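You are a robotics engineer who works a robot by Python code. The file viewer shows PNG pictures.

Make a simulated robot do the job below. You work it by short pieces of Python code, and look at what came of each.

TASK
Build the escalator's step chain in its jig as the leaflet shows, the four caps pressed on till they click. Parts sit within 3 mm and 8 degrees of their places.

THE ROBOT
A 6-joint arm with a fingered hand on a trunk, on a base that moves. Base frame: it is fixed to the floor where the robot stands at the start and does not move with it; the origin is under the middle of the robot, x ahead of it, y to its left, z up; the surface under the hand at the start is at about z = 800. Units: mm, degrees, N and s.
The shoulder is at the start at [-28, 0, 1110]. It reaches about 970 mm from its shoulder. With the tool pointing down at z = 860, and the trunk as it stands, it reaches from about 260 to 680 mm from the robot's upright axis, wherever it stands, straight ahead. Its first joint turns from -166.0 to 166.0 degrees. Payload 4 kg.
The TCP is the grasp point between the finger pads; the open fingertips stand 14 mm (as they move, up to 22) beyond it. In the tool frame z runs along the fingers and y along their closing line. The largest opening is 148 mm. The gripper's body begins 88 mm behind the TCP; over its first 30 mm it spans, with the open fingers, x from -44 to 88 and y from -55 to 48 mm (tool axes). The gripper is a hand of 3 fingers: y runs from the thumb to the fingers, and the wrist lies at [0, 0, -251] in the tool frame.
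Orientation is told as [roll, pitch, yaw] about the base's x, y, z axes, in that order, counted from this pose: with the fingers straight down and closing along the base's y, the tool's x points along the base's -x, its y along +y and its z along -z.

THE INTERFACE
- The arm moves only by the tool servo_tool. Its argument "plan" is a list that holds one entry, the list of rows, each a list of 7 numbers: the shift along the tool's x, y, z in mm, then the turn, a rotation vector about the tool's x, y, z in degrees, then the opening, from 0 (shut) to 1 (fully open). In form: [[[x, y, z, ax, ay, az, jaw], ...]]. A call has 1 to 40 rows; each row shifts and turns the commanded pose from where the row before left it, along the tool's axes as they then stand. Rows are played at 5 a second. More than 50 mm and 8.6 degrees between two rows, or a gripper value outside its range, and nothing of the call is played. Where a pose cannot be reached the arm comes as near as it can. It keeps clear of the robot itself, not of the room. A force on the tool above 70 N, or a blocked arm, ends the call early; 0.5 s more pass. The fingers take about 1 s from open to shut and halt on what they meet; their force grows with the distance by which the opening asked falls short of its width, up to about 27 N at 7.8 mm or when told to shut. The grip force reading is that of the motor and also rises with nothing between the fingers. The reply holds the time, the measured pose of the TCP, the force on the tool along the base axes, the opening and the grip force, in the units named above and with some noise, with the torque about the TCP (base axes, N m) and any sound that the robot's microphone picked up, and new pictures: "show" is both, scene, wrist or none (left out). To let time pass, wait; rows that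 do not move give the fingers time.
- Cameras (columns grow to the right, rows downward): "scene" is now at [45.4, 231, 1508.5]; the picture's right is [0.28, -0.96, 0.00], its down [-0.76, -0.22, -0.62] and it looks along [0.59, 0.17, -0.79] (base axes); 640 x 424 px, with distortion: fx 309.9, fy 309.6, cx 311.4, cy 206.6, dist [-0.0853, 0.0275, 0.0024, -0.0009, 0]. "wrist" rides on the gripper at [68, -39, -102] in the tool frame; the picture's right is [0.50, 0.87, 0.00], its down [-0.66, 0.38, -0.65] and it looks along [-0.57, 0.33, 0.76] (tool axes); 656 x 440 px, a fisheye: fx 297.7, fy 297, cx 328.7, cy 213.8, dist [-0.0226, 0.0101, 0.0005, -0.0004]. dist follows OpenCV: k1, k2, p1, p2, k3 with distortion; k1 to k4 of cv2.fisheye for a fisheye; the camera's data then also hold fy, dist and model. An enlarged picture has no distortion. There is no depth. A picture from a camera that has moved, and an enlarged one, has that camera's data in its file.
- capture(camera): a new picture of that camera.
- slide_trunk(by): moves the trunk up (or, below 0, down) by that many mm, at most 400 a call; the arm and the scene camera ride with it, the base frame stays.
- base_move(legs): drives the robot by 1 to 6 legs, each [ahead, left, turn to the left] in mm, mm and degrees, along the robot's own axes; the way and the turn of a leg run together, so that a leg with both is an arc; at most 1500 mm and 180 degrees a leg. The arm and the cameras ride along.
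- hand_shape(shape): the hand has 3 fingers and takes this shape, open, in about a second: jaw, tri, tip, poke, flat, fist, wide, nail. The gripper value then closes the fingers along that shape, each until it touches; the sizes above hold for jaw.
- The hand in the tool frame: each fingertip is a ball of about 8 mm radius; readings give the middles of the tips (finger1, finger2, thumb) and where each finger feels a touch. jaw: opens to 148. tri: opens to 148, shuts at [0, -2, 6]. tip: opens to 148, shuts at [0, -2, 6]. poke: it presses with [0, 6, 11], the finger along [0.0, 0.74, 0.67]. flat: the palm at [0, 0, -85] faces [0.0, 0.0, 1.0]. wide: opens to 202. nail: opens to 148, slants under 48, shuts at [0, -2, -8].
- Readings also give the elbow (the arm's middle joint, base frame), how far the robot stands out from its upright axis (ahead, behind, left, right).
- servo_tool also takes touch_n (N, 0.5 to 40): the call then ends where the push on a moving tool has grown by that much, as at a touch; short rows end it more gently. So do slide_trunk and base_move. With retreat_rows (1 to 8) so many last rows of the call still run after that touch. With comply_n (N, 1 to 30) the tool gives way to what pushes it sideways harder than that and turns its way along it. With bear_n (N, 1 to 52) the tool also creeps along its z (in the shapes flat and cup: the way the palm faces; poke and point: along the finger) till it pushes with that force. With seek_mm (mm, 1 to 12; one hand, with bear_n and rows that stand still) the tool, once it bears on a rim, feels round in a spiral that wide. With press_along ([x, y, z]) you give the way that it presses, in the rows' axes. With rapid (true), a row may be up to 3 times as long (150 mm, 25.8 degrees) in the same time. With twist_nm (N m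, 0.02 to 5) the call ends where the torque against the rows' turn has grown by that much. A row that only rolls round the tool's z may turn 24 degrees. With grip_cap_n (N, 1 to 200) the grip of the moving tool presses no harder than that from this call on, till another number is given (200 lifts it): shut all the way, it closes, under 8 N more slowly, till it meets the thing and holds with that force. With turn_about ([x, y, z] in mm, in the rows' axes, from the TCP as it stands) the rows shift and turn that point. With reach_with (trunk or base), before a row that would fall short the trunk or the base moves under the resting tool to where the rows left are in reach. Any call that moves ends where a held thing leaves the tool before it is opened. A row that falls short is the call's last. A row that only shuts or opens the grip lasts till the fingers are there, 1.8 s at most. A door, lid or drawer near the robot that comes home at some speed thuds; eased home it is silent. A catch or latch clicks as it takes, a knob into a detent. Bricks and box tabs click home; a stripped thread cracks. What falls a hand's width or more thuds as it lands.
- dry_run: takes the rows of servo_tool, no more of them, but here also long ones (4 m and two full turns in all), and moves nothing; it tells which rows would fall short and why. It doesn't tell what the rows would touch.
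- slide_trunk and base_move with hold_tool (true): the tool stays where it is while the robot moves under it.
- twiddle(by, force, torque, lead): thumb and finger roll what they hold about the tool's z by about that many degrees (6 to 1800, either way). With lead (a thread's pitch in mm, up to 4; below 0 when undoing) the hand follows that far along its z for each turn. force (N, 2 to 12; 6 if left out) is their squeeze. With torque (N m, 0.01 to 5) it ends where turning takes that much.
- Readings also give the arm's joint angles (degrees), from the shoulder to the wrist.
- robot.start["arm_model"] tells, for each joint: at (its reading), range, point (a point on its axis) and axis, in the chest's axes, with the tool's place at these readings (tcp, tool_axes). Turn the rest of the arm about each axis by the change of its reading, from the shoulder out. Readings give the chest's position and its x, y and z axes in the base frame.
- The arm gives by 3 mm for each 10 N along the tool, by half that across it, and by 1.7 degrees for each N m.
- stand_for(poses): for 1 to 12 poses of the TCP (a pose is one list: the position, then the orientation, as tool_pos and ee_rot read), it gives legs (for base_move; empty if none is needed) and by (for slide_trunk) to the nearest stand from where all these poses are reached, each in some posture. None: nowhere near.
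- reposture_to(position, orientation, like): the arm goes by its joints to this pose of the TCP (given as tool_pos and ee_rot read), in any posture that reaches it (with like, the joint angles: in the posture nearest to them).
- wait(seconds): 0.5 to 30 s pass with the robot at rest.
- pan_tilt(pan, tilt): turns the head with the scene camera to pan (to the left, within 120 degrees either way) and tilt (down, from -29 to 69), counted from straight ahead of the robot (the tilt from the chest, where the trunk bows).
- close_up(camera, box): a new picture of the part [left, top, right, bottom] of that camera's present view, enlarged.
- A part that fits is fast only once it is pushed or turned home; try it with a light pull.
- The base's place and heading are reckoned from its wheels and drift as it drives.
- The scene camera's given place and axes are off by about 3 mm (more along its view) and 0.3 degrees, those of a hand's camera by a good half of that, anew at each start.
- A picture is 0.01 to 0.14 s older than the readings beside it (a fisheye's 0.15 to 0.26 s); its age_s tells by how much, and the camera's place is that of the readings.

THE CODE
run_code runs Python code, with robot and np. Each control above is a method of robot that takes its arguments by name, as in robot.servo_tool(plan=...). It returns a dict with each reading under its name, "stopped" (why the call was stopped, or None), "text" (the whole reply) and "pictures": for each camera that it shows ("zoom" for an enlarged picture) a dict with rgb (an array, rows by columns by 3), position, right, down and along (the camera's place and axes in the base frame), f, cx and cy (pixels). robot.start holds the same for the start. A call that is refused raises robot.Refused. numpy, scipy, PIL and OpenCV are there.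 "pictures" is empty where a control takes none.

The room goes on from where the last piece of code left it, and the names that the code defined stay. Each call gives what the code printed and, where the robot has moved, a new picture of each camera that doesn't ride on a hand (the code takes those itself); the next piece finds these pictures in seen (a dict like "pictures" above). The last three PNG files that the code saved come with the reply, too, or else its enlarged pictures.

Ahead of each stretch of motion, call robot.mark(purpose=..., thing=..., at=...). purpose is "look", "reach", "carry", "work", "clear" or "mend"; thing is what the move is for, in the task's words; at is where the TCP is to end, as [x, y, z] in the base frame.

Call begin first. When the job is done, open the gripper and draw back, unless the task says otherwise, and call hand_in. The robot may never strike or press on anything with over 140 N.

Request:
begin()

```text
The code runs in /workdir/runs/start0.
time: 0.0
tool_pos: [407.1, 14.4, 1047.0]
ee_rot: [0.0, 0.0, 0.0]
force: [-0.4, -0.5, -0.3]
wrist_torque: [0.03, 0.0, -0.03]
finger_gap: 147.8
grasp_force: 0.0
shape: jaw
fingertips: [[70.9, 41.1, 6.2], [-70.9, 40.9, 6.0], [0.0, -81.9, 6.0]]
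joint angles: [-2.0, 6.2, 0.0, 110.4, -0.4, 55.1, -87.8]
elbow: [101.3, 3.1, 1462.8]
trunk travel left (down, up): [-261.0, 56.0]
robot x, y, heading: [1.3, -2.0, -0.0]
stands out: [490.0, 287.0, 353.0, 260.0]
chest position: [-57.0, 0.4, 1114.7]
chest axes: [[0.9894, 0.0, -0.1454], [0.0, 1.0, 0.0], [0.1454, 0.0, 0.9894]]
head pan, tilt: [16.3, 51.9]
at 0 s; pictures: scene
```

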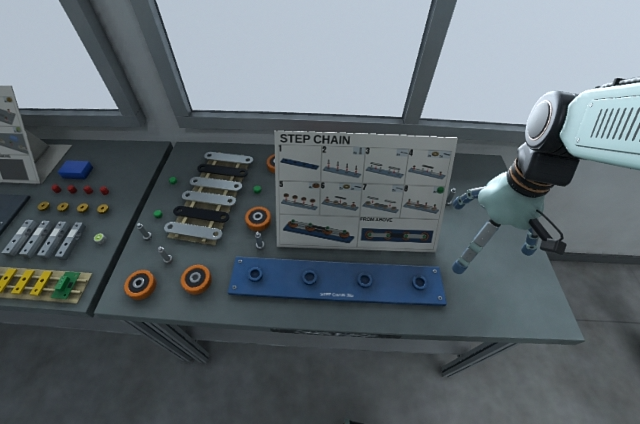

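```python
from PIL import Image
import numpy as np, json
print({k:(v if k not in('pictures',) else list(v.keys())) for k,v in robot.start.items()})
def cu(cam,box,name):
    r=robot.close_up(camera=cam,box=box)
    p=r['pictures']['zoom']
    Image.fromarray(p['rgb']).save(name)
    print(name,p['rgb'].shape,{k:v for k,v in p.items() if k!='rgb'})
    return p
z1=cu('scene',[270,125,465,255],'leaf.png')
z2=cu('scene',[110,140,290,310],'parts.png')
z3=cu('scene',[220,240,460,320],'jig.png')
```

```text
{'stopped': None, 'text': 'time: 0.0\ntool_pos: [407.1, 14.4, 1047.0]\nee_rot: [0.0, 0.0, 0.0]\nforce: [-0.4, -0.5, -0.3]\nwrist_torque: [0.03, 0.0, -0.03]\nfinger_gap: 147.8\ngrasp_force: 0.0\nshape: jaw\nfingertips: [[70.9, 41.1, 6.2], [-70.9, 40.9, 6.0], [0.0, -81.9, 6.0]]\njoint angles: [-2.0, 6.2, 0.0, 110.4, -0.4, 55.1, -87.8]\nelbow: [101.3, 3.1, 1462.8]\ntrunk travel left (down, up): [-261.0, 56.0]\nrobot x, y, heading: [1.3, -2.0, -0.0]\nstands out: [490.0, 287.0, 353.0, 260.0]\nchest position: [-57.0, 0.4, 1114.7]\nchest axes: [[0.9894, 0.0, -0.1454], [0.0, 1.0, 0.0], [0.1454, 0.0, 0.9894]]\nhead pan, tilt: [16.3, 51.9]', 'time': 0.0, 'tool_pos': [407.1, 14.4, 1047.0], 'ee_rot': [0.0, 0.0, 0.0], 'force': [-0.4, -0.5, -0.3], 'wrist_torque': [0.03, 0.0, -0.03], 'finger_gap': 147.8, 'grasp_force': 0.0, 'shape': 'jaw', 'fingertips': [[70.9, 41.1, 6.2], [-70.9, 40.9, 6.0], [0.0, -81.9, 6.0]], 'joint angles': [-2.0, 6.2, 0.0, 110.4, -0.4, 55.1, -87.8], 'elbow': [101.3, 3.1, 1462.8], 'trunk travel left (down, up)': [-261.0, 56.0], 'robot x, y, heading': [1.3, -2.0, -0.0], 'stands out': [490.0, 287.0, 353.0, 260.0], 'chest position': [-57.0, 0.4, 1114.7], 'chest axes': [[0.9894, 0.0, -0.1454], [0.0, 1.0, 0.0], [0.1454, 0.0, 0.9894]], 'head pan, tilt': [16.3, 51.9], 'pictures':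 ['scene', 'wrist'], 'arm_model': {'at': [-2.01, 6.17, 0.0, 110.41, -0.36, 55.05, -87.81], 'range': [[-164.0, 164.0], [-84.0, 118.0], [0.0, 0.0], [2.0, 147.0], [-164.0, 164.0], [-115.0, 115.0], [-172.0, 172.0]], 'point': [[30.0, 0.0, -167.5], [30.0, 0.0, 0.0], [42.1, 0.4, 111.7], [108.0, 2.7, 368.1], [223.8, 6.8, 352.7], [433.9, 14.1, 247.5], [444.1, 14.1, 178.2]], 'axis': [[0.0, 0.0, -1.0], [-0.035, 0.9994, 0.0], [0.0, 0.0, 0.0], [-0.035, 0.9994, 0.0], [0.8937, 0.0313, -0.4475], [-0.0378, 0.9993, -0.0056], [0.1456, 0.0, -0.9894]], 'slides': [False, False, False, False, False, False, False], 'tcp': [470.4, 14.1, -0.5], 'tool_axes': [[-0.9894, 0.0001, -0.1456], [0.0001, 1.0, 0.0], [0.1456, 0.0, -0.9894]]}}
leaf.png (422, 640, 3) {'position': array([  45.4,  231. , 1508.5]), 'right': array([ 0.2801, -0.96  ,  0.    ]), 'down': array([-0.7558, -0.2206, -0.6165]), 'along': array([ 0.5918,  0.1727, -0.7874]), 'f': 979.4, 'cx': 136.1, 'cy': 266.3, 'age_s': 0.03}
parts.png (422, 640, 3) {'position': array([  45.4,  231. , 1508.5]), 'right': array([ 0.2801, -0.96  ,  0.    ]), 'down': array([-0.7558, -0.2206, -0.6165]), 'along': array([ 0.5918,  0.1727, -0.7874]), 'f': 741.4, 'cx': 595.5, 'cy': 166.3, 'age_s': 0.03}
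jig.png (422, 640, 3) {'position': array([  45.4,  231. , 1508.5]), 'right': array([ 0.2801, -0.96  ,  0.    ]), 'down': array([-0.7558, -0.2206, -0.6165]), 'along': array([ 0.5918,  0.1727, -0.7874]), 'f': 807.1, 'cx': 241.6, 'cy': 15.9, 'age_s': 0.03}
at 0 s; pictures: leaf.png, parts.png, jig.png
```

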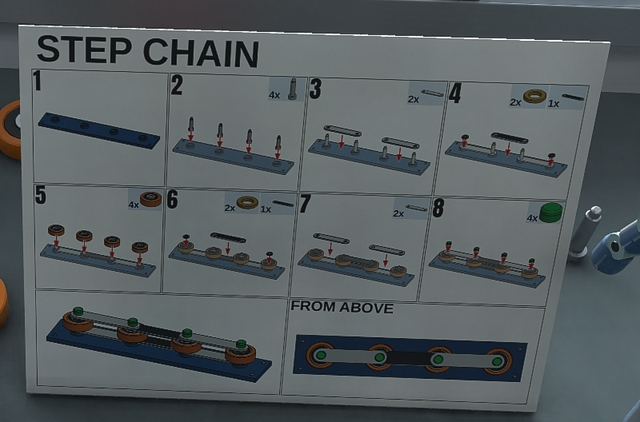

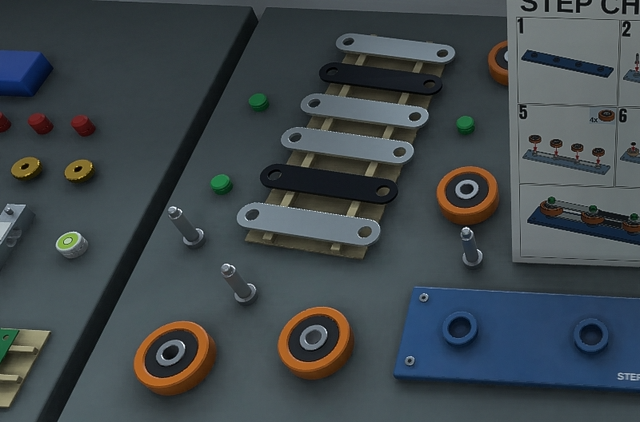

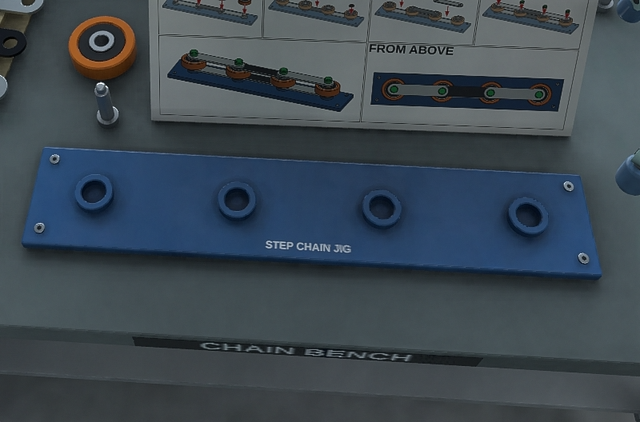

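```python
a=cu('scene',[275,143,365,183],'l1.png')
a=cu('scene',[360,145,455,187],'l2.png')
a=cu('scene',[275,178,365,218],'l3.png')
```

```text
l1.png (422, 640, 3) {'position': array([  45.4,  231. , 1508.5]), 'right': array([ 0.2801, -0.96  ,  0.    ]), 'down': array([-0.7558, -0.2206, -0.6165]), 'along': array([ 0.5918,  0.1727, -0.7874]), 'f': 2190.2, 'cx': 258.3, 'cy': 521.7, 'age_s': 0.03}
l2.png (422, 640, 3) {'position': array([  45.4,  231. , 1508.5]), 'right': array([ 0.2801, -0.96  ,  0.    ]), 'down': array([-0.7558, -0.2206, -0.6165]), 'along': array([ 0.5918,  0.1727, -0.7874]), 'f': 2017.0, 'cx': -317.2, 'cy': 481.1, 'age_s': 0.03}
l3.png (422, 640, 3) {'position': array([  45.4,  231. , 1508.5]), 'right': array([ 0.2801, -0.96  ,  0.    ]), 'down': array([-0.7558, -0.2206, -0.6165]), 'along': array([ 0.5918,  0.1727, -0.7874]), 'f': 2196.7, 'cx': 258.5, 'cy': 272.5, 'age_s': 0.03}
at 0 s; pictures: l1.png, l2.png, l3.png
```

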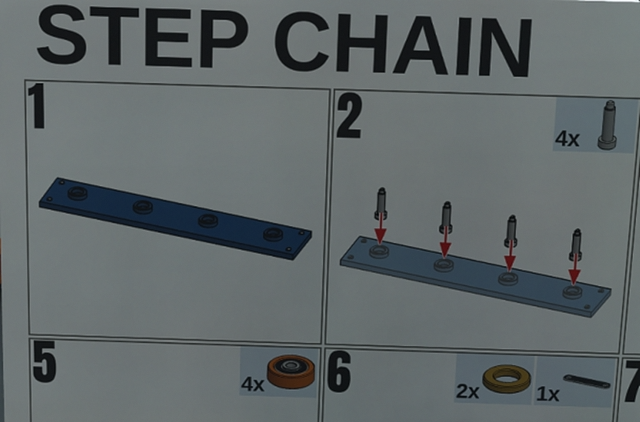

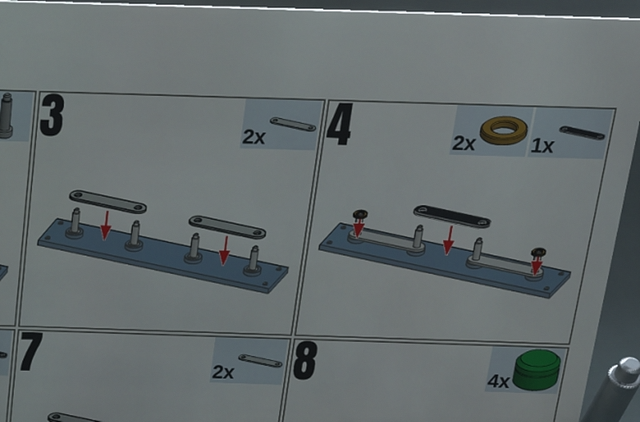

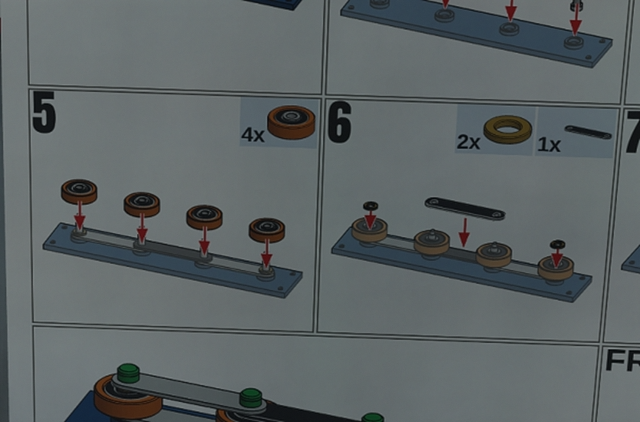

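```python
a=cu('scene',[358,180,450,222],'l4.png')
a=cu('scene',[275,210,362,252],'l5.png')
a=cu('scene',[355,214,445,254],'l6.png')
```

```text
l4.png (422, 640, 3) {'position': array([  45.4,  231. , 1508.5]), 'right': array([ 0.2801, -0.96  ,  0.    ]), 'down': array([-0.7558, -0.2206, -0.6165]), 'along': array([ 0.5918,  0.1727, -0.7874]), 'f': 2099.0, 'cx': -316.7, 'cy': 250.8, 'age_s': 0.03}
l5.png (422, 640, 3) {'position': array([  45.4,  231. , 1508.5]), 'right': array([ 0.2801, -0.96  ,  0.    ]), 'down': array([-0.7558, -0.2206, -0.6165]), 'along': array([ 0.5918,  0.1727, -0.7874]), 'f': 2273.2, 'cx': 267.4, 'cy': 31.4, 'age_s': 0.03}
l6.png (422, 640, 3) {'position': array([  45.4,  231. , 1508.5]), 'right': array([ 0.2801, -0.96  ,  0.    ]), 'down': array([-0.7558, -0.2206, -0.6165]), 'along': array([ 0.5918,  0.1727, -0.7874]), 'f': 2147.8, 'cx': -303.1, 'cy': 18.7, 'age_s': 0.03}
at 0 s; pictures: l4.png, l5.png, l6.png
```

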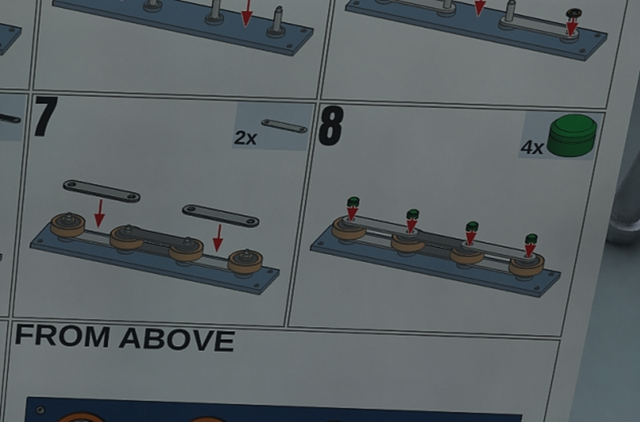

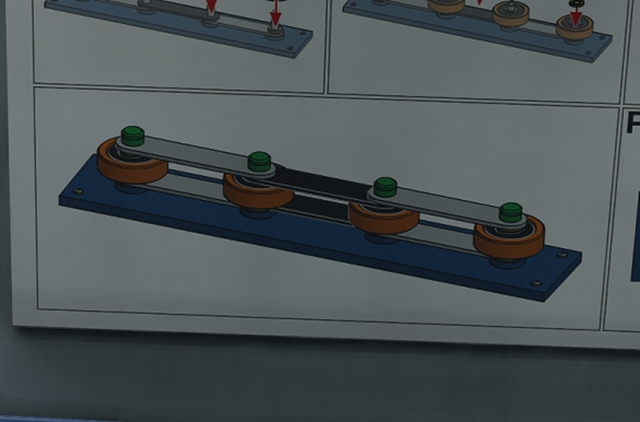

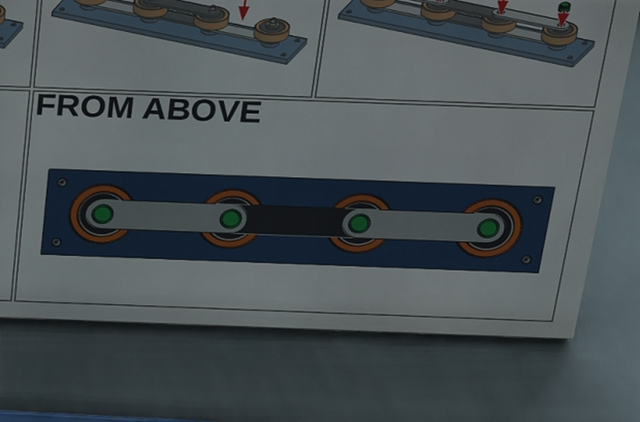

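```python
r=robot.capture(camera='wrist'); w=r['pictures']['wrist']; print({k:v for k,v in w.items() if k!='rgb'})
Image.fromarray(w['rgb']).resize((1312,880),Image.LANCZOS).save('w.png')
a=cu('scene',[430,140,590,260],'r1.png')
r=robot.capture(camera='scene'); s=r['pictures']['scene']; print({k:v for k,v in s.items() if k!='rgb'})
Image.fromarray(s['rgb']).resize((1280,848),Image.LANCZOS).save('s.png')
```

```text
{'position': array([ 340.5,  -25.4, 1146.9]), 'right': array([-0.4993,  0.8665, -0.0011]), 'down': array([0.6551, 0.3783, 0.654 ]), 'along': array([ 0.5671,  0.3258, -0.7564]), 'f': 297.7, 'cx': 328.7, 'cy': 213.8, 'fy': 297.0, 'dist': array([-0.0226,  0.0101,  0.0005, -0.0004]), 'model': 'fisheye', 'age_s': 0.201}
r1.png (422, 640, 3) {'position': array([  45.4,  231. , 1508.5]), 'right': array([ 0.2801, -0.96  ,  0.    ]), 'down': array([-0.7558, -0.2206, -0.6165]), 'along': array([ 0.5918,  0.1727, -0.7874]), 'f': 1025.4, 'cx': -369.8, 'cy': 237.1, 'age_s': 0.03}
{'position': array([  45.4,  231. , 1508.5]), 'right': array([ 0.2801, -0.96  ,  0.    ]), 'down': array([-0.7558, -0.2206, -0.6165]), 'along': array([ 0.5918,  0.1727, -0.7874]), 'f': 309.9, 'cx': 311.4, 'cy': 206.6, 'fy': 309.6, 'dist': array([-0.0853,  0.0275,  0.0024, -0.0009,  0.    ]), 'model': 'radial', 'age_s': 0.03}
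at 0 s; pictures: w.png, r1.png, s.png
```

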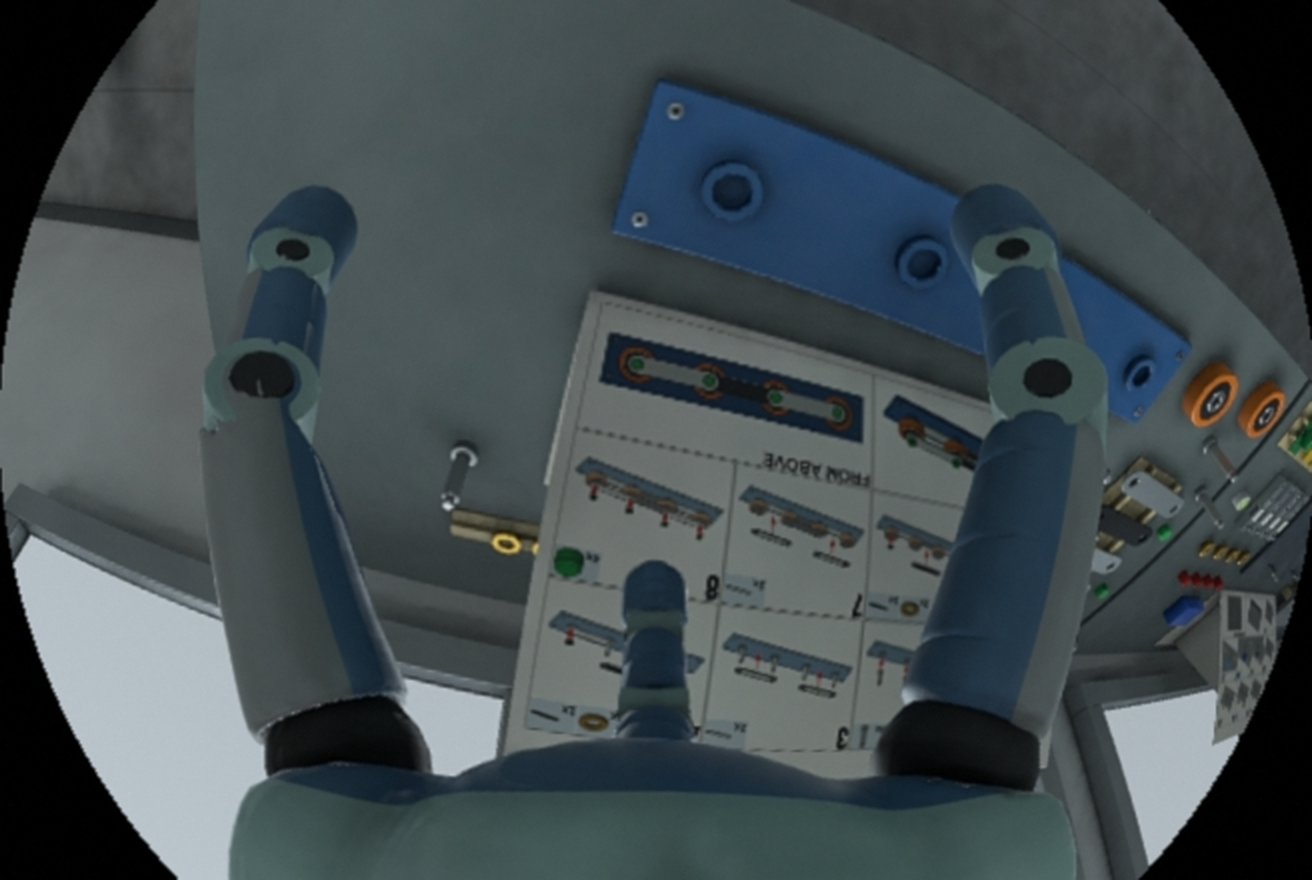

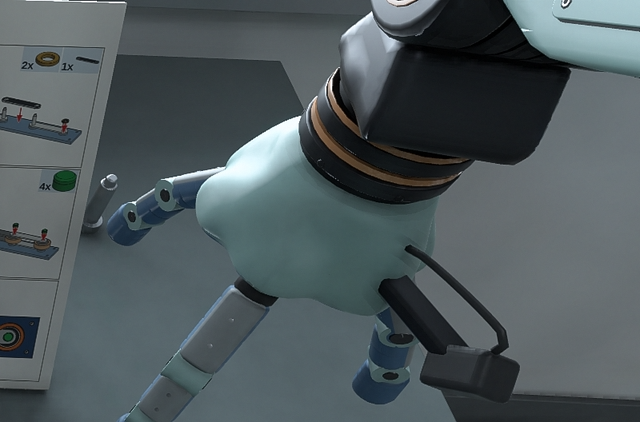

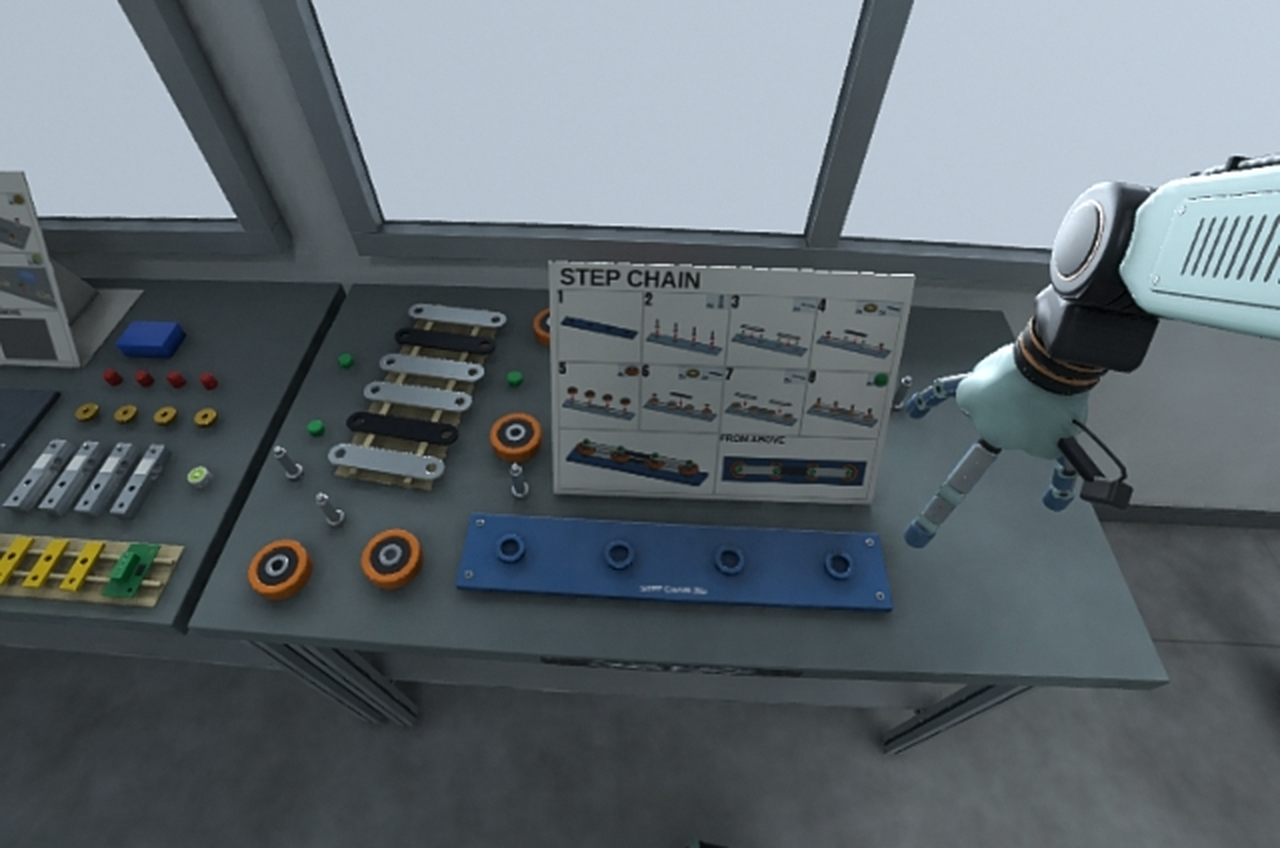

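```python
import cv2
from scipy.spatial.transform import Rotation as Rot
np.set_printoptions(precision=1,suppress=True,linewidth=150)
def camR(p): return np.stack([p['right'],p['down'],p['along']],1)
def ray(p,uv):
    uv=np.array(uv,float).reshape(-1,1,2)
    K=np.array([[p['f'],0,p['cx']],[0,p.get('fy',p['f']),p['cy']],[0,0,1]])
    m=p.get('model')
    if m=='fisheye': n=cv2.fisheye.undistortPoints(uv,K,np.array(p['dist'],float))
    elif m=='radial': n=cv2.undistortPointsIter(uv,K,np.array(p['dist'],float),None,None,(3,100,1e-9))
    else: n=(uv-[p['cx'],p['cy']])/p['f']
    n=n.reshape(-1,2); d=np.c_[n,np.ones(len(n))]@camR(p).T
    return d/np.linalg.norm(d,axis=1,keepdims=True)
def onz(p,uv,z):
    d=ray(p,uv); o=np.array(p['position']); t=(z-o[2])/d[:,2]
    P=o+d*t[:,None]
    return P[0] if len(P)==1 else P
def proj(p,P):
    P=np.array(P,float).reshape(-1,3); c=np.linalg.solve(camR(p),(P-p['position']).T).T
    K=np.array([[p['f'],0,p['cx']],[0,p.get('fy',p['f']),p['cy']],[0,0,1]])
    m=p.get('model')
    if m=='fisheye':
        r=np.hypot(c[:,0],c[:,1]); th=np.arctan2(r,c[:,2]); k=p['dist']
        thd=th*(1+k[0]*th**2+k[1]*th**4+k[2]*th**6+k[3]*th**8)
        uv=np.c_[K[0,0]*thd*c[:,0]/np.maximum(r,1e-9)+K[0,2],K[1,1]*thd*c[:,1]/np.maximum(r,1e-9)+K[1,2]]
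    elif m=='radial': uv=cv2.projectPoints(c,np.zeros(3),np.zeros(3),K,np.array(p['dist'],float))[0].reshape(-1,2)
    else: uv=c[:,:2]/c[:,2:]*p['f']+[p['cx'],p['cy']]
    return uv[0] if len(uv)==1 else uv
def tri(obs):
    A=np.zeros((3,3));b=np.zeros(3)
    for p,uv in obs:
        d=ray(p,uv)[0];M=np.eye(3)-np.outer(d,d);A+=M;b+=M@p['position']
    X=np.linalg.solve(A,b)
    res=[np.linalg.norm(np.cross(X-p['position'],ray(p,uv)[0])) for p,uv in obs]
    return X,np.array(res)
s0=s; w0=w
for n,a,b in [('sock4',(838,563),(732,190)),('sock3',(729,559),(923,262)),('sock1',(510,547),(1141,374)),('leafBR',(871,503),(594,292)),('screwFR',(881,596),(675,111)),('screwBR',(870,542),(639,219)),('pin4top',(908,379),(449,506))]:
    print(n,*tri([(s0,(np.array(a)+.5)/2-.5),(w0,(np.array(b)+.5)/2-.5)]))
for n,a in [('benchFL',(188,630)),('benchFR',(1168,682)),('benchBL',(351,285)),('benchBR',(1002,311)),('leafBL',(555,494)),('leafBR',(871,503)),('roller1',(279,574)),('roller2',(391,562)),('roller3',(516,440)),('roller4',(548,330)),('pin1',(294,472)),('pin2',(335,517)),('pin3',(519,491)),('cap1',(316,428)),('cap2',(346,361)),('cap3',(515,379)),('plate1',(386,465)),('plate6',(458,320))]:
    print(n,onz(s0,np.array(a)/2,800))
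print(onz(w0,np.array((506,543))/2,808),onz(w0,np.array((463,457))/2,800))
```

```text
sock4 [415.3  67.  814.1] [4.7 4.7]
sock3 [384.  196.6 816.2] [3.9 3.9]
sock1 [324.1 455.1 818.1] [3.9 3.9]
leafBR [521.7  29.7 801.3] [3. 3.]
screwFR [389.6  13.8 812.5] [2.7 2.7]
screwBR [459.5  29.7 808.4] [3. 3.]
pin4top [715.1   0.2 851.1] [0.3 0.3]
benchFL [123.9 787.5 800. ]
benchFR [ 381.2 -316.9  800. ]
benchBL [721.3 930.5 800. ]
benchBR [ 980.2 -182.3  800. ]
leafBL [422.8 434.3 800. ]
leafBR [525.4  29.1 800. ]
roller1 [217.6 723.3 800. ]
roller2 [273.4 596.1 800. ]
roller3 [489.9 517.2 800. ]
roller4 [709.2 551.6 800. ]
pin1 [352.6 793.1 800. ]
pin2 [308.1 698.6 800. ]
pin3 [413.7 481.7 800. ]
cap1 [427.5 806.6 800. ]
cap2 [556.7 836.5 800. ]
cap3 [595.6 562.4 800. ]
plate1 [399.8 674.2 800. ]
plate6 [690.5 704.4 800. ]
[791.7  68.7 808. ] [710.5  -1.  800. ]
at 0 s; pictures: none, as the robot has not moved
```

```python
th0=np.radians(13.1)
U=np.array([np.cos(th0),np.sin(th0),0]);V=np.array([-np.sin(th0),np.cos(th0),0])
def B(u,v,z): return U*u+V*v+np.array([0,0,z])
def uvz(P): P=np.array(P); return np.stack([P@U,P@V,P[...,2]],-1)
for z in [1000,1030,1050,1070,1090]:
    a=onz(s0,np.array((550,261))/2,z);b=onz(s0,np.array((914,274))/2,z);print(z,uvz(a),uvz(b),np.linalg.norm(a-b))
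print(uvz(onz(s0,np.array((555,494))/2,800)),uvz(onz(s0,np.array((871,503))/2,800)))
def sf(pts,yaw=13):
    r=robot.stand_for(poses=[list(map(float,B(*p)))+[0,0,yaw] for p in pts]); print(pts,r['text'])
sf([(816,376,815)]);sf([(787,-112,810)]);sf([(692,-162,830),(419,-29,830)]);sf([(732,688,810),(816,376,815),(419,-29,830),(419,370,830),(376,655,810)])
sf([(732,688,810),(816,376,815),(419,-29,830),(419,370,830),(376,655,810),(787,-112,810),(692,-162,830)])
```

```text
1000 [ 740.6  345.2 1000. ] [ 746.1 -129.7 1000. ] 474.987136114263
1030 [ 702.6  337.5 1030. ] [ 707.7 -109.4 1030. ] 446.964296225516
1050 [ 677.3  332.4 1050. ] [ 682.2  -95.8 1050. ] 428.28240296635124
1070 [ 651.9  327.3 1070. ] [ 656.7  -82.3 1070. ] 409.60050970718663
1090 [ 626.6  322.1 1090. ] [ 631.1  -68.8 1090. ] 390.91861644802185
[510.3 327.2 800. ] [518.3 -90.7 800. ]
[(816, 376, 815)] legs: [[150.0, 375.0, 0.0], [0.0, 0.0, 15.0]]
by: -100.0
[(787, -112, 810)] legs: [[225.0, 0.0, 0.0]]
by: -100.0
[(692, -162, 830), (419, -29, 830)] legs: [[150.0, 0.0, 0.0]]
by: 0.0
[(732, 688, 810), (816, 376, 815), (419, -29, 830), (419, 370, 830), (376, 655, 810)] legs: [[75.0, 450.0, 0.0]]
by: 0.0
[(732, 688, 810), (816, 376, 815), (419, -29, 830), (419, 370, 830), (376, 655, 810), (787, -112, 810), (692, -162, 830)] legs: None
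by: None
at 0 s; pictures: scene
```

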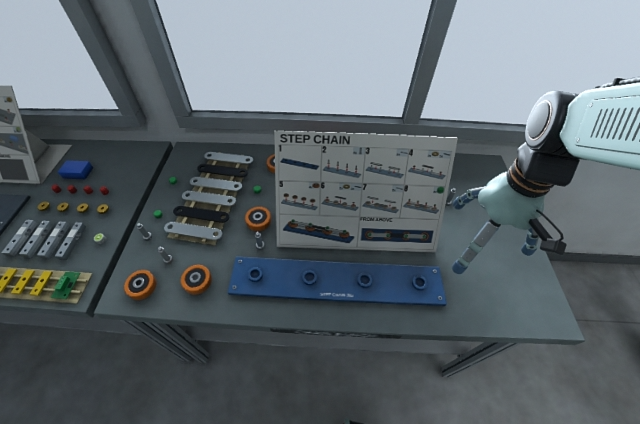

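```python
robot.mark(purpose='look',thing='room between the robot and the bench',at=[407,14,1047])
r=robot.pan_tilt(pan=-35,tilt=69); s1=r['pictures']['scene']; print(r['text']); print({k:v for k,v in s1.items() if k!='rgb'})
Image.fromarray(s1['rgb']).resize((1280,848),Image.LANCZOS).save('s.png')
```

```text
time: 1.6
tool_pos: [407.1, 14.4, 1047.0]
ee_rot: [0.0, 0.0, 0.0]
force: [0.3, -0.4, -0.4]
wrist_torque: [0.03, 0.0, -0.01]
finger_gap: 147.8
grasp_force: 0.0
shape: jaw
fingertips: [[70.9, 41.1, 6.2], [-70.9, 40.9, 6.0], [0.0, -81.9, 6.0]]
joint angles: [-2.0, 6.2, 0.0, 110.4, -0.4, 55.1, -87.8]
elbow: [101.3, 3.1, 1462.8]
trunk travel left (down, up): [-261.0, 56.0]
robot x, y, heading: [1.3, -2.0, -0.0]
stands out: [490.0, 287.0, 343.0, 260.0]
chest position: [-57.0, 0.4, 1114.7]
chest axes: [[0.9894, 0.0, -0.1454], [0.0, 1.0, 0.0], [0.1454, 0.0, 0.9894]]
head pan, tilt: [-34.9, 68.7]
{'position': array([  19.1,  177.9, 1489.2]), 'right': array([-0.6, -0.8,  0. ]), 'down': array([-0.8,  0.5, -0.4]), 'along': array([ 0.3, -0.2, -0.9]), 'f': 309.9, 'cx': 311.4, 'cy': 206.6, 'fy': 309.6, 'dist': array([-0.1,  0. ,  0. , -0. ,  0. ]), 'model': 'radial', 'age_s': 0.036}
at 2 s; pictures: scene, s.png
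```

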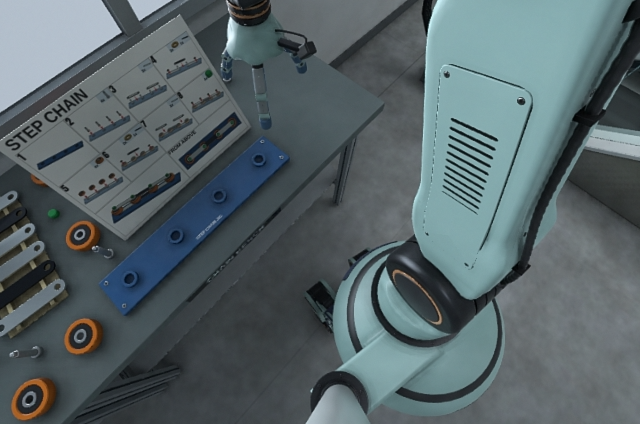

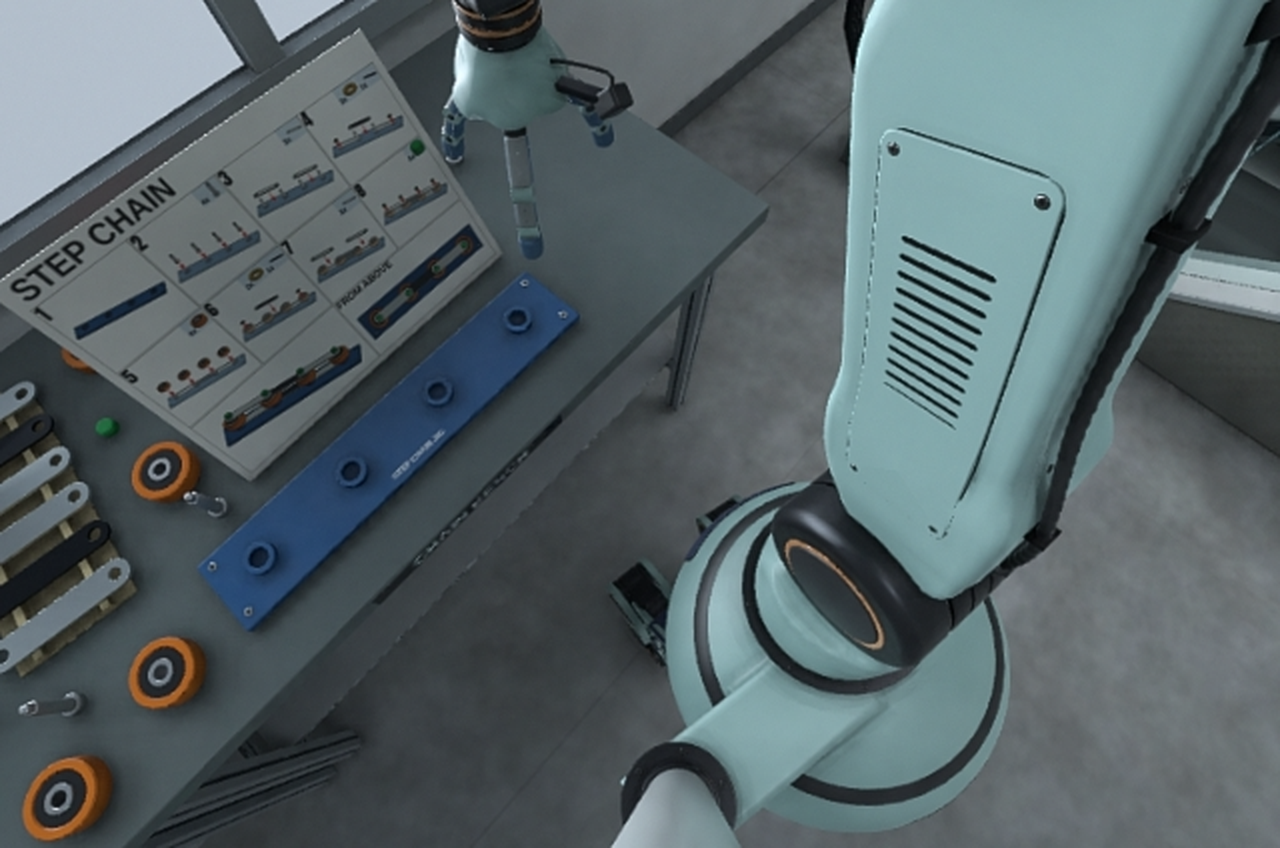

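```python
pts=np.array([(668,640),(690,555),(740,505),(800,482),(1010,660),(980,760),(900,825),(820,828),(690,725)])/2
for z in [750,800,850,900,950]:
    P=onz(s1,pts,z)[:,:2]
    A=np.c_[2*P,np.ones(len(P))];sol=np.linalg.lstsq(A,(P**2).sum(1),rcond=None)[0];print(z,sol[:2],np.sqrt(sol[2]+sol[:2]@sol[:2]))
for z in [0,100,200]:
    print('wheel',z,onz(s1,np.array([(610,585),(645,558),(700,520),(735,497)])/2,z).round())
print('legs',uvz(onz(s1,np.array([(678,408),(358,742)])/2,0)))
print('apron',[uvz(onz(s1,np.array([(560,480)])/2,z)) for z in (700,650,600)])
print(uvz(onz(s1,np.array([(768,208),(200,745)])/2,800)))
for n,a,b in [('sock4',(838,563),(518,318)),('sock1',(510,547),(259,557))]:
    print(n,uvz(onz(s0,(np.array(a)+.5)/2-.5,818)),uvz(onz(s1,(np.array(b)+.5)/2-.5,818)))
robot.close_up(camera='scene',box=[280,220,420,350])
```

```text
750 [-115.   -30.4] 193.2239633313021
800 [-106.   -16.3] 180.15416061679417
850 [-96.9  -2.3] 167.08435790228438
900 [-87.8  11.8] 154.01455518777524
950 [-78.8  25.9] 140.94475247326605
wheel 0 [[ 159.  117.    0.]
 [ 163.   14.    0.]
 [ 160. -149.    0.]
 [ 156. -254.    0.]]
wheel 100 [[ 149.  121.  100.]
 [ 153.   25.  100.]
 [ 151. -127.  100.]
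 [ 147. -225.  100.]]
wheel 200 [[ 140.  125.  200.]
 [ 143.   36.  200.]
 [ 141. -105.  200.]
 [ 137. -196.  200.]]
legs [[ 350.7 -368.9    0. ]
 [ 361.2  701.3    0. ]]
apron [array([263. ,  65.5, 700. ]), array([275.9,  58.9, 650. ]), array([288.8,  52.4, 600. ])]
[[ 294.  -395.4  800. ]
 [ 317.1  531.4  800. ]]
sock4 [422.7 -26.5 818. ] [416.8 -33.  818. ]
sock1 [423.1 370.8 818. ] [418.1 366.2 818. ]
at 2 s; pictures: 022_zoom.png
```

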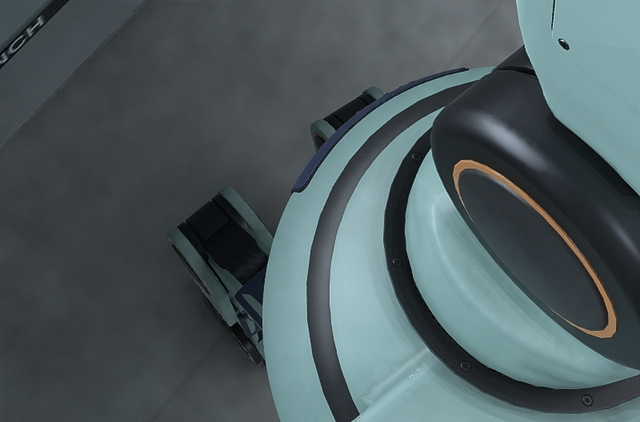

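```python
np.set_printoptions(precision=2,suppress=True,linewidth=150)
AM=robot.start['arm_model']
def fk(q,chest_p,chest_ax):
    C=np.array(chest_ax).T
    R=np.eye(3);t=np.zeros(3);pts=[]
    for i in range(7):
        p=np.array(AM['point'][i]);a=np.array(AM['axis'][i])
        pts.append(R@p+t)
        if np.linalg.norm(a)<.5: continue
        Ri=Rot.from_rotvec(a/np.linalg.norm(a)*np.radians(q[i]-AM['at'][i])).as_matrix()
        t=R@(p-Ri@p)+t;R=R@Ri
    pts.append(R@np.array(AM['tcp'])+t)
    return np.array(pts)@C.T+chest_p, C@R@np.array(AM['tool_axes']).T
st=robot.start
P,Rt=fk(st['joint angles'],st['chest position'],st['chest axes']);print(P,Rt)
def draw(p,lines,name,scale=3,box=None):
    im=Image.fromarray(p['rgb']).resize((p['rgb'].shape[1]*scale,p['rgb'].shape[0]*scale),Image.LANCZOS)
    im=np.array(im).copy()
    for L,c in lines:
        uv=((np.atleast_2d(proj(p,L))+.5)*scale-.5)
        if len(uv)==1: cv2.circle(im,tuple(map(int,uv[0].round())),2,c,-1)
        else: cv2.polylines(im,[(uv*16).round().astype(np.int32)],False,c,1,cv2.LINE_AA,4)
    if box: im=im[box[1]*scale:box[3]*scale,box[0]*scale:box[2]*scale]
    Image.fromarray(im).save(name)
def circ(c,r,n=48):
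    a=np.linspace(0,2*np.pi,n+1);return np.array(c)+r*np.c_[np.cos(a),np.sin(a),0*a]
L=[(P,(255,0,0))]+[(circ([407.1,14.4,1047+h],50),(255,255,0)) for h in (100,150,200,251,300)]
draw(s0,L,'s.png',4,[430,50,640,290])
draw(s1,[(circ([0,0,0],260),(255,255,0)),(circ([0,0,400],260),(255,0,0)),(circ([0,0,800],260),(0,255,0))],'s2.png',2)
```

```text
[[ -51.67    0.4   944.61]
 [ -27.32    0.4  1110.34]
 [   0.95    0.8  1219.08]
 [ 103.56    3.09 1463.13]
 [ 215.88    7.17 1431.01]
 [ 408.42   14.43 1296.31]
 [ 408.35   14.39 1226.26]
 [ 408.17   14.27 1045.63]] [[-1.  0. -0.]
 [ 0.  1. -0.]
 [ 0. -0. -1.]]
at 2 s; pictures: s.png, s2.png
```

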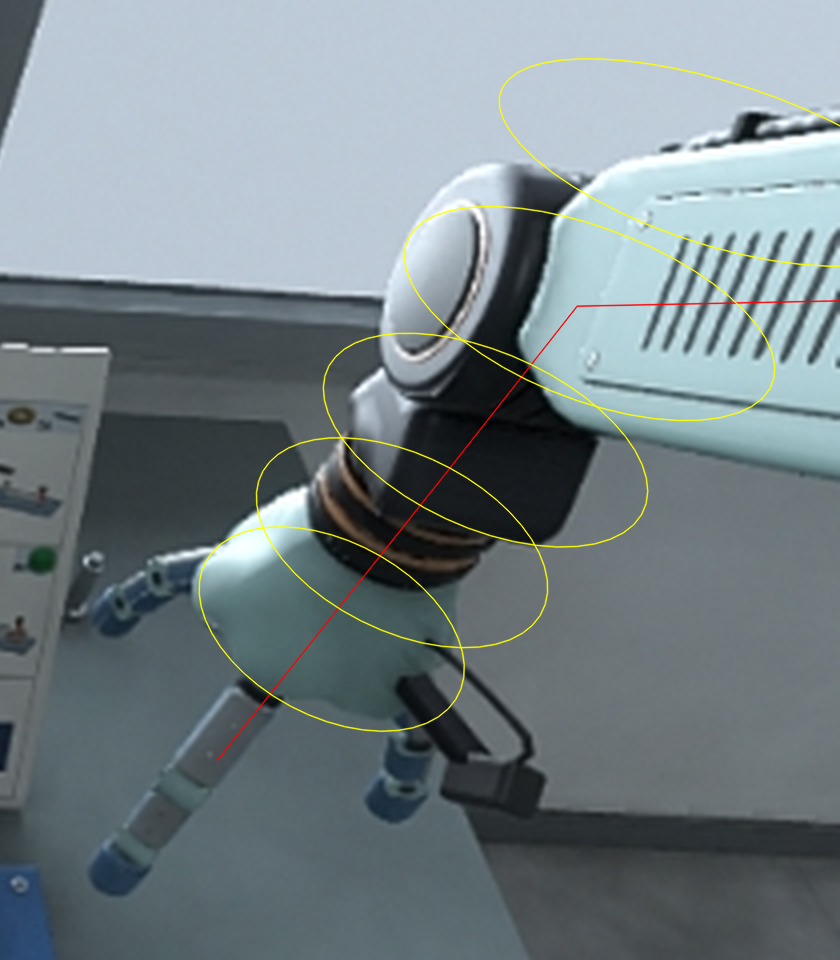

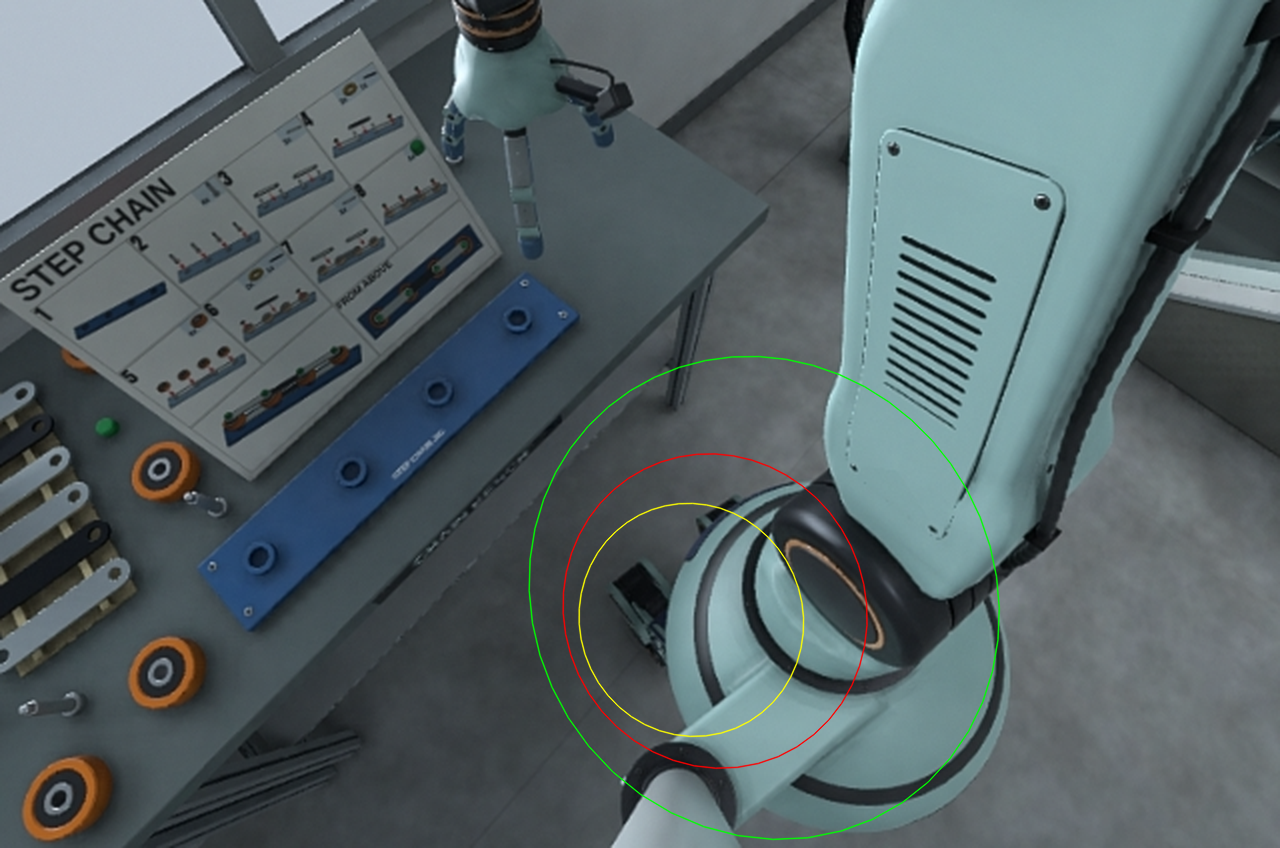

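```python
R0=np.diag([-1.,1,-1])
def Rof(e): return Rot.from_euler('xyz',e,degrees=True).as_matrix()@R0
def Ryaw(y): return Rof([0,0,y])
S={'r':robot.start,'jaw':1.0}
def upd(r,show=True):
    S['r']=r
    if show:
        ex=[l for l in r['text'].split('\n') if not l.startswith(('time','tool_pos','ee_rot','force:','wrist_torque','finger_gap','grasp_force','shape','fingertips','joint angles','elbow','trunk travel','robot x','stands out','chest','head pan'))]
        print('t',r['time'],'pos',r['tool_pos'],'rot',r['ee_rot'],'F',r['force'],'T',r['wrist_torque'],'gap',r['finger_gap'],'grip',r['grasp_force'],'|',' | '.join(ex))
    return r
def pos(): return np.array(S['r']['tool_pos'])
def rot(): return Rof(S['r']['ee_rot'])
def yaw(): return S['r']['ee_rot'][2]
def path_rows(wps,R1=None,jaw=None,vmax=42,blend=45,acc=16,rspan=(0,1),jspan=(0,.6),wmax=7.5,p0=None,Ra=None):
    p0=pos() if p0 is None else np.array(p0,float); Ra=rot() if Ra is None else Ra
    R1=Ra if R1 is None else R1
    W=[p0]+[np.array(w,float) for w in wps]; pts=[W[0]]
    for i in range(1,len(W)-1):
        a,b=W[i]-W[i-1],W[i+1]-W[i];la,lb=np.linalg.norm(a),np.linalg.norm(b)
        da=min(blend,la*(.5 if i>1 else .7));db=min(blend,lb*(.5 if i<len(W)-2 else .7))
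        A=W[i]-a/la*da;C=W[i]+b/lb*db
        for t in np.linspace(0,1,12): pts.append((1-t)**2*A+2*t*(1-t)*W[i]+t*t*C)
    pts.append(W[-1]);pts=np.array(pts)
    s=np.r_[0,np.cumsum(np.linalg.norm(np.diff(pts,axis=0),axis=1))];Lt=max(s[-1],1e-6)
    rv=Rot.from_matrix(R1@Ra.T).as_rotvec()
    ang=np.degrees(np.linalg.norm(rv))
    n=1
    while True:
        k=np.arange(n)+.5; v=np.minimum(np.minimum(k*acc+acc*.3,(n-k)*acc+acc*.1),vmax)
        f=np.r_[0,np.cumsum(v)]/v.sum()
        g=np.clip((f-rspan[0])/(rspan[1]-rspan[0]),0,1)
        if v.sum()>=Lt and np.diff(g).max()*ang<=wmax: break
        n+=1
    P=np.stack([np.interp(f*Lt,s,pts[:,j]) for j in range(3)],1)
    Rs=[Rot.from_rotvec(rv*x).as_matrix()@Ra for x in g]
    j0=S['jaw'];j1=j0 if jaw is None else jaw
    h=np.clip((f-jspan[0])/(jspan[1]-jspan[0]),0,1)
    rows=[]
    for i in range(n):
        d=Rs[i].T@(P[i+1]-P[i]);w=np.degrees(Rot.from_matrix(Rs[i].T@Rs[i+1]).as_rotvec())
        rows.append([*map(float,d),*map(float,w),float(j0+(j1-j0)*h[i+1])])
    return rows
def play(rows,**kw):
    assert len(rows)<=40,len(rows)
    r=robot.servo_tool(plan=[rows],**kw);S['jaw']=rows[-1][6];return upd(r)
def go(wps,y=None,jaw=None,R=None,kw={},**a):
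    return play(path_rows(wps,R if R is not None else (None if y is None else Ryaw(y)),jaw,**a),**kw)
def mark(p,t,at): robot.mark(purpose=p,thing=t,at=[round(float(x),1) for x in at])
def dry(wps,y=None,**a):
    print(robot.dry_run(plan=[path_rows(wps,None if y is None else Ryaw(y),None,**a)])['text'])
def save(p,name,scale=2):
    Image.fromarray(p['rgb']).resize((int(p['rgb'].shape[1]*scale),int(p['rgb'].shape[0]*scale)),Image.LANCZOS).save(name)
mark('reach','pin',[537,-36,1047])
upd(robot.pan_tilt(pan=5,tilt=58),False)
r=upd(robot.base_move(legs=[[130,-50,0]]));print(r['text'])
s2=r['pictures']['scene'];save(s2,'s.png')
r=robot.capture(camera='wrist');print(r.keys());w1=r['pictures']['wrist'];save(w1,'w.png')
```

```text
t 4.7 pos [535.6, -34.3, 1046.3] rot [0.0, 0.0, 0.0] F [1.1, -0.8, -0.1] T [0.01, 0.03, 0.01] gap 147.8 grip 0.0 | 
time: 4.7
tool_pos: [535.6, -34.3, 1046.3]
ee_rot: [0.0, 0.0, 0.0]
force: [1.1, -0.8, -0.1]
wrist_torque: [0.01, 0.03, 0.01]
finger_gap: 147.8
grasp_force: 0.0
shape: jaw
fingertips: [[70.9, 41.1, 6.2], [-70.9, 40.9, 6.0], [0.0, -81.9, 6.0]]
joint angles: [-2.0, 6.2, 0.0, 110.4, -0.4, 55.1, -87.8]
elbow: [227.9, -45.9, 1463.7]
trunk travel left (down, up): [-261.0, 56.0]
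robot x, y, heading: [128.2, -48.8, 0.0]
stands out: [491.0, 286.0, 334.0, 260.0]
chest position: [71.2, -48.2, 1115.7]
chest axes: [[0.9893, 0.0002, -0.1459], [-0.0002, 1.0, 0.0002], [0.1459, -0.0002, 0.9893]]
head pan, tilt: [5.1, 58.1]
dict_keys(['stopped', 'text', 'taken', 'pictures'])
at 5 s; pictures: scene, s.png, w.png
```

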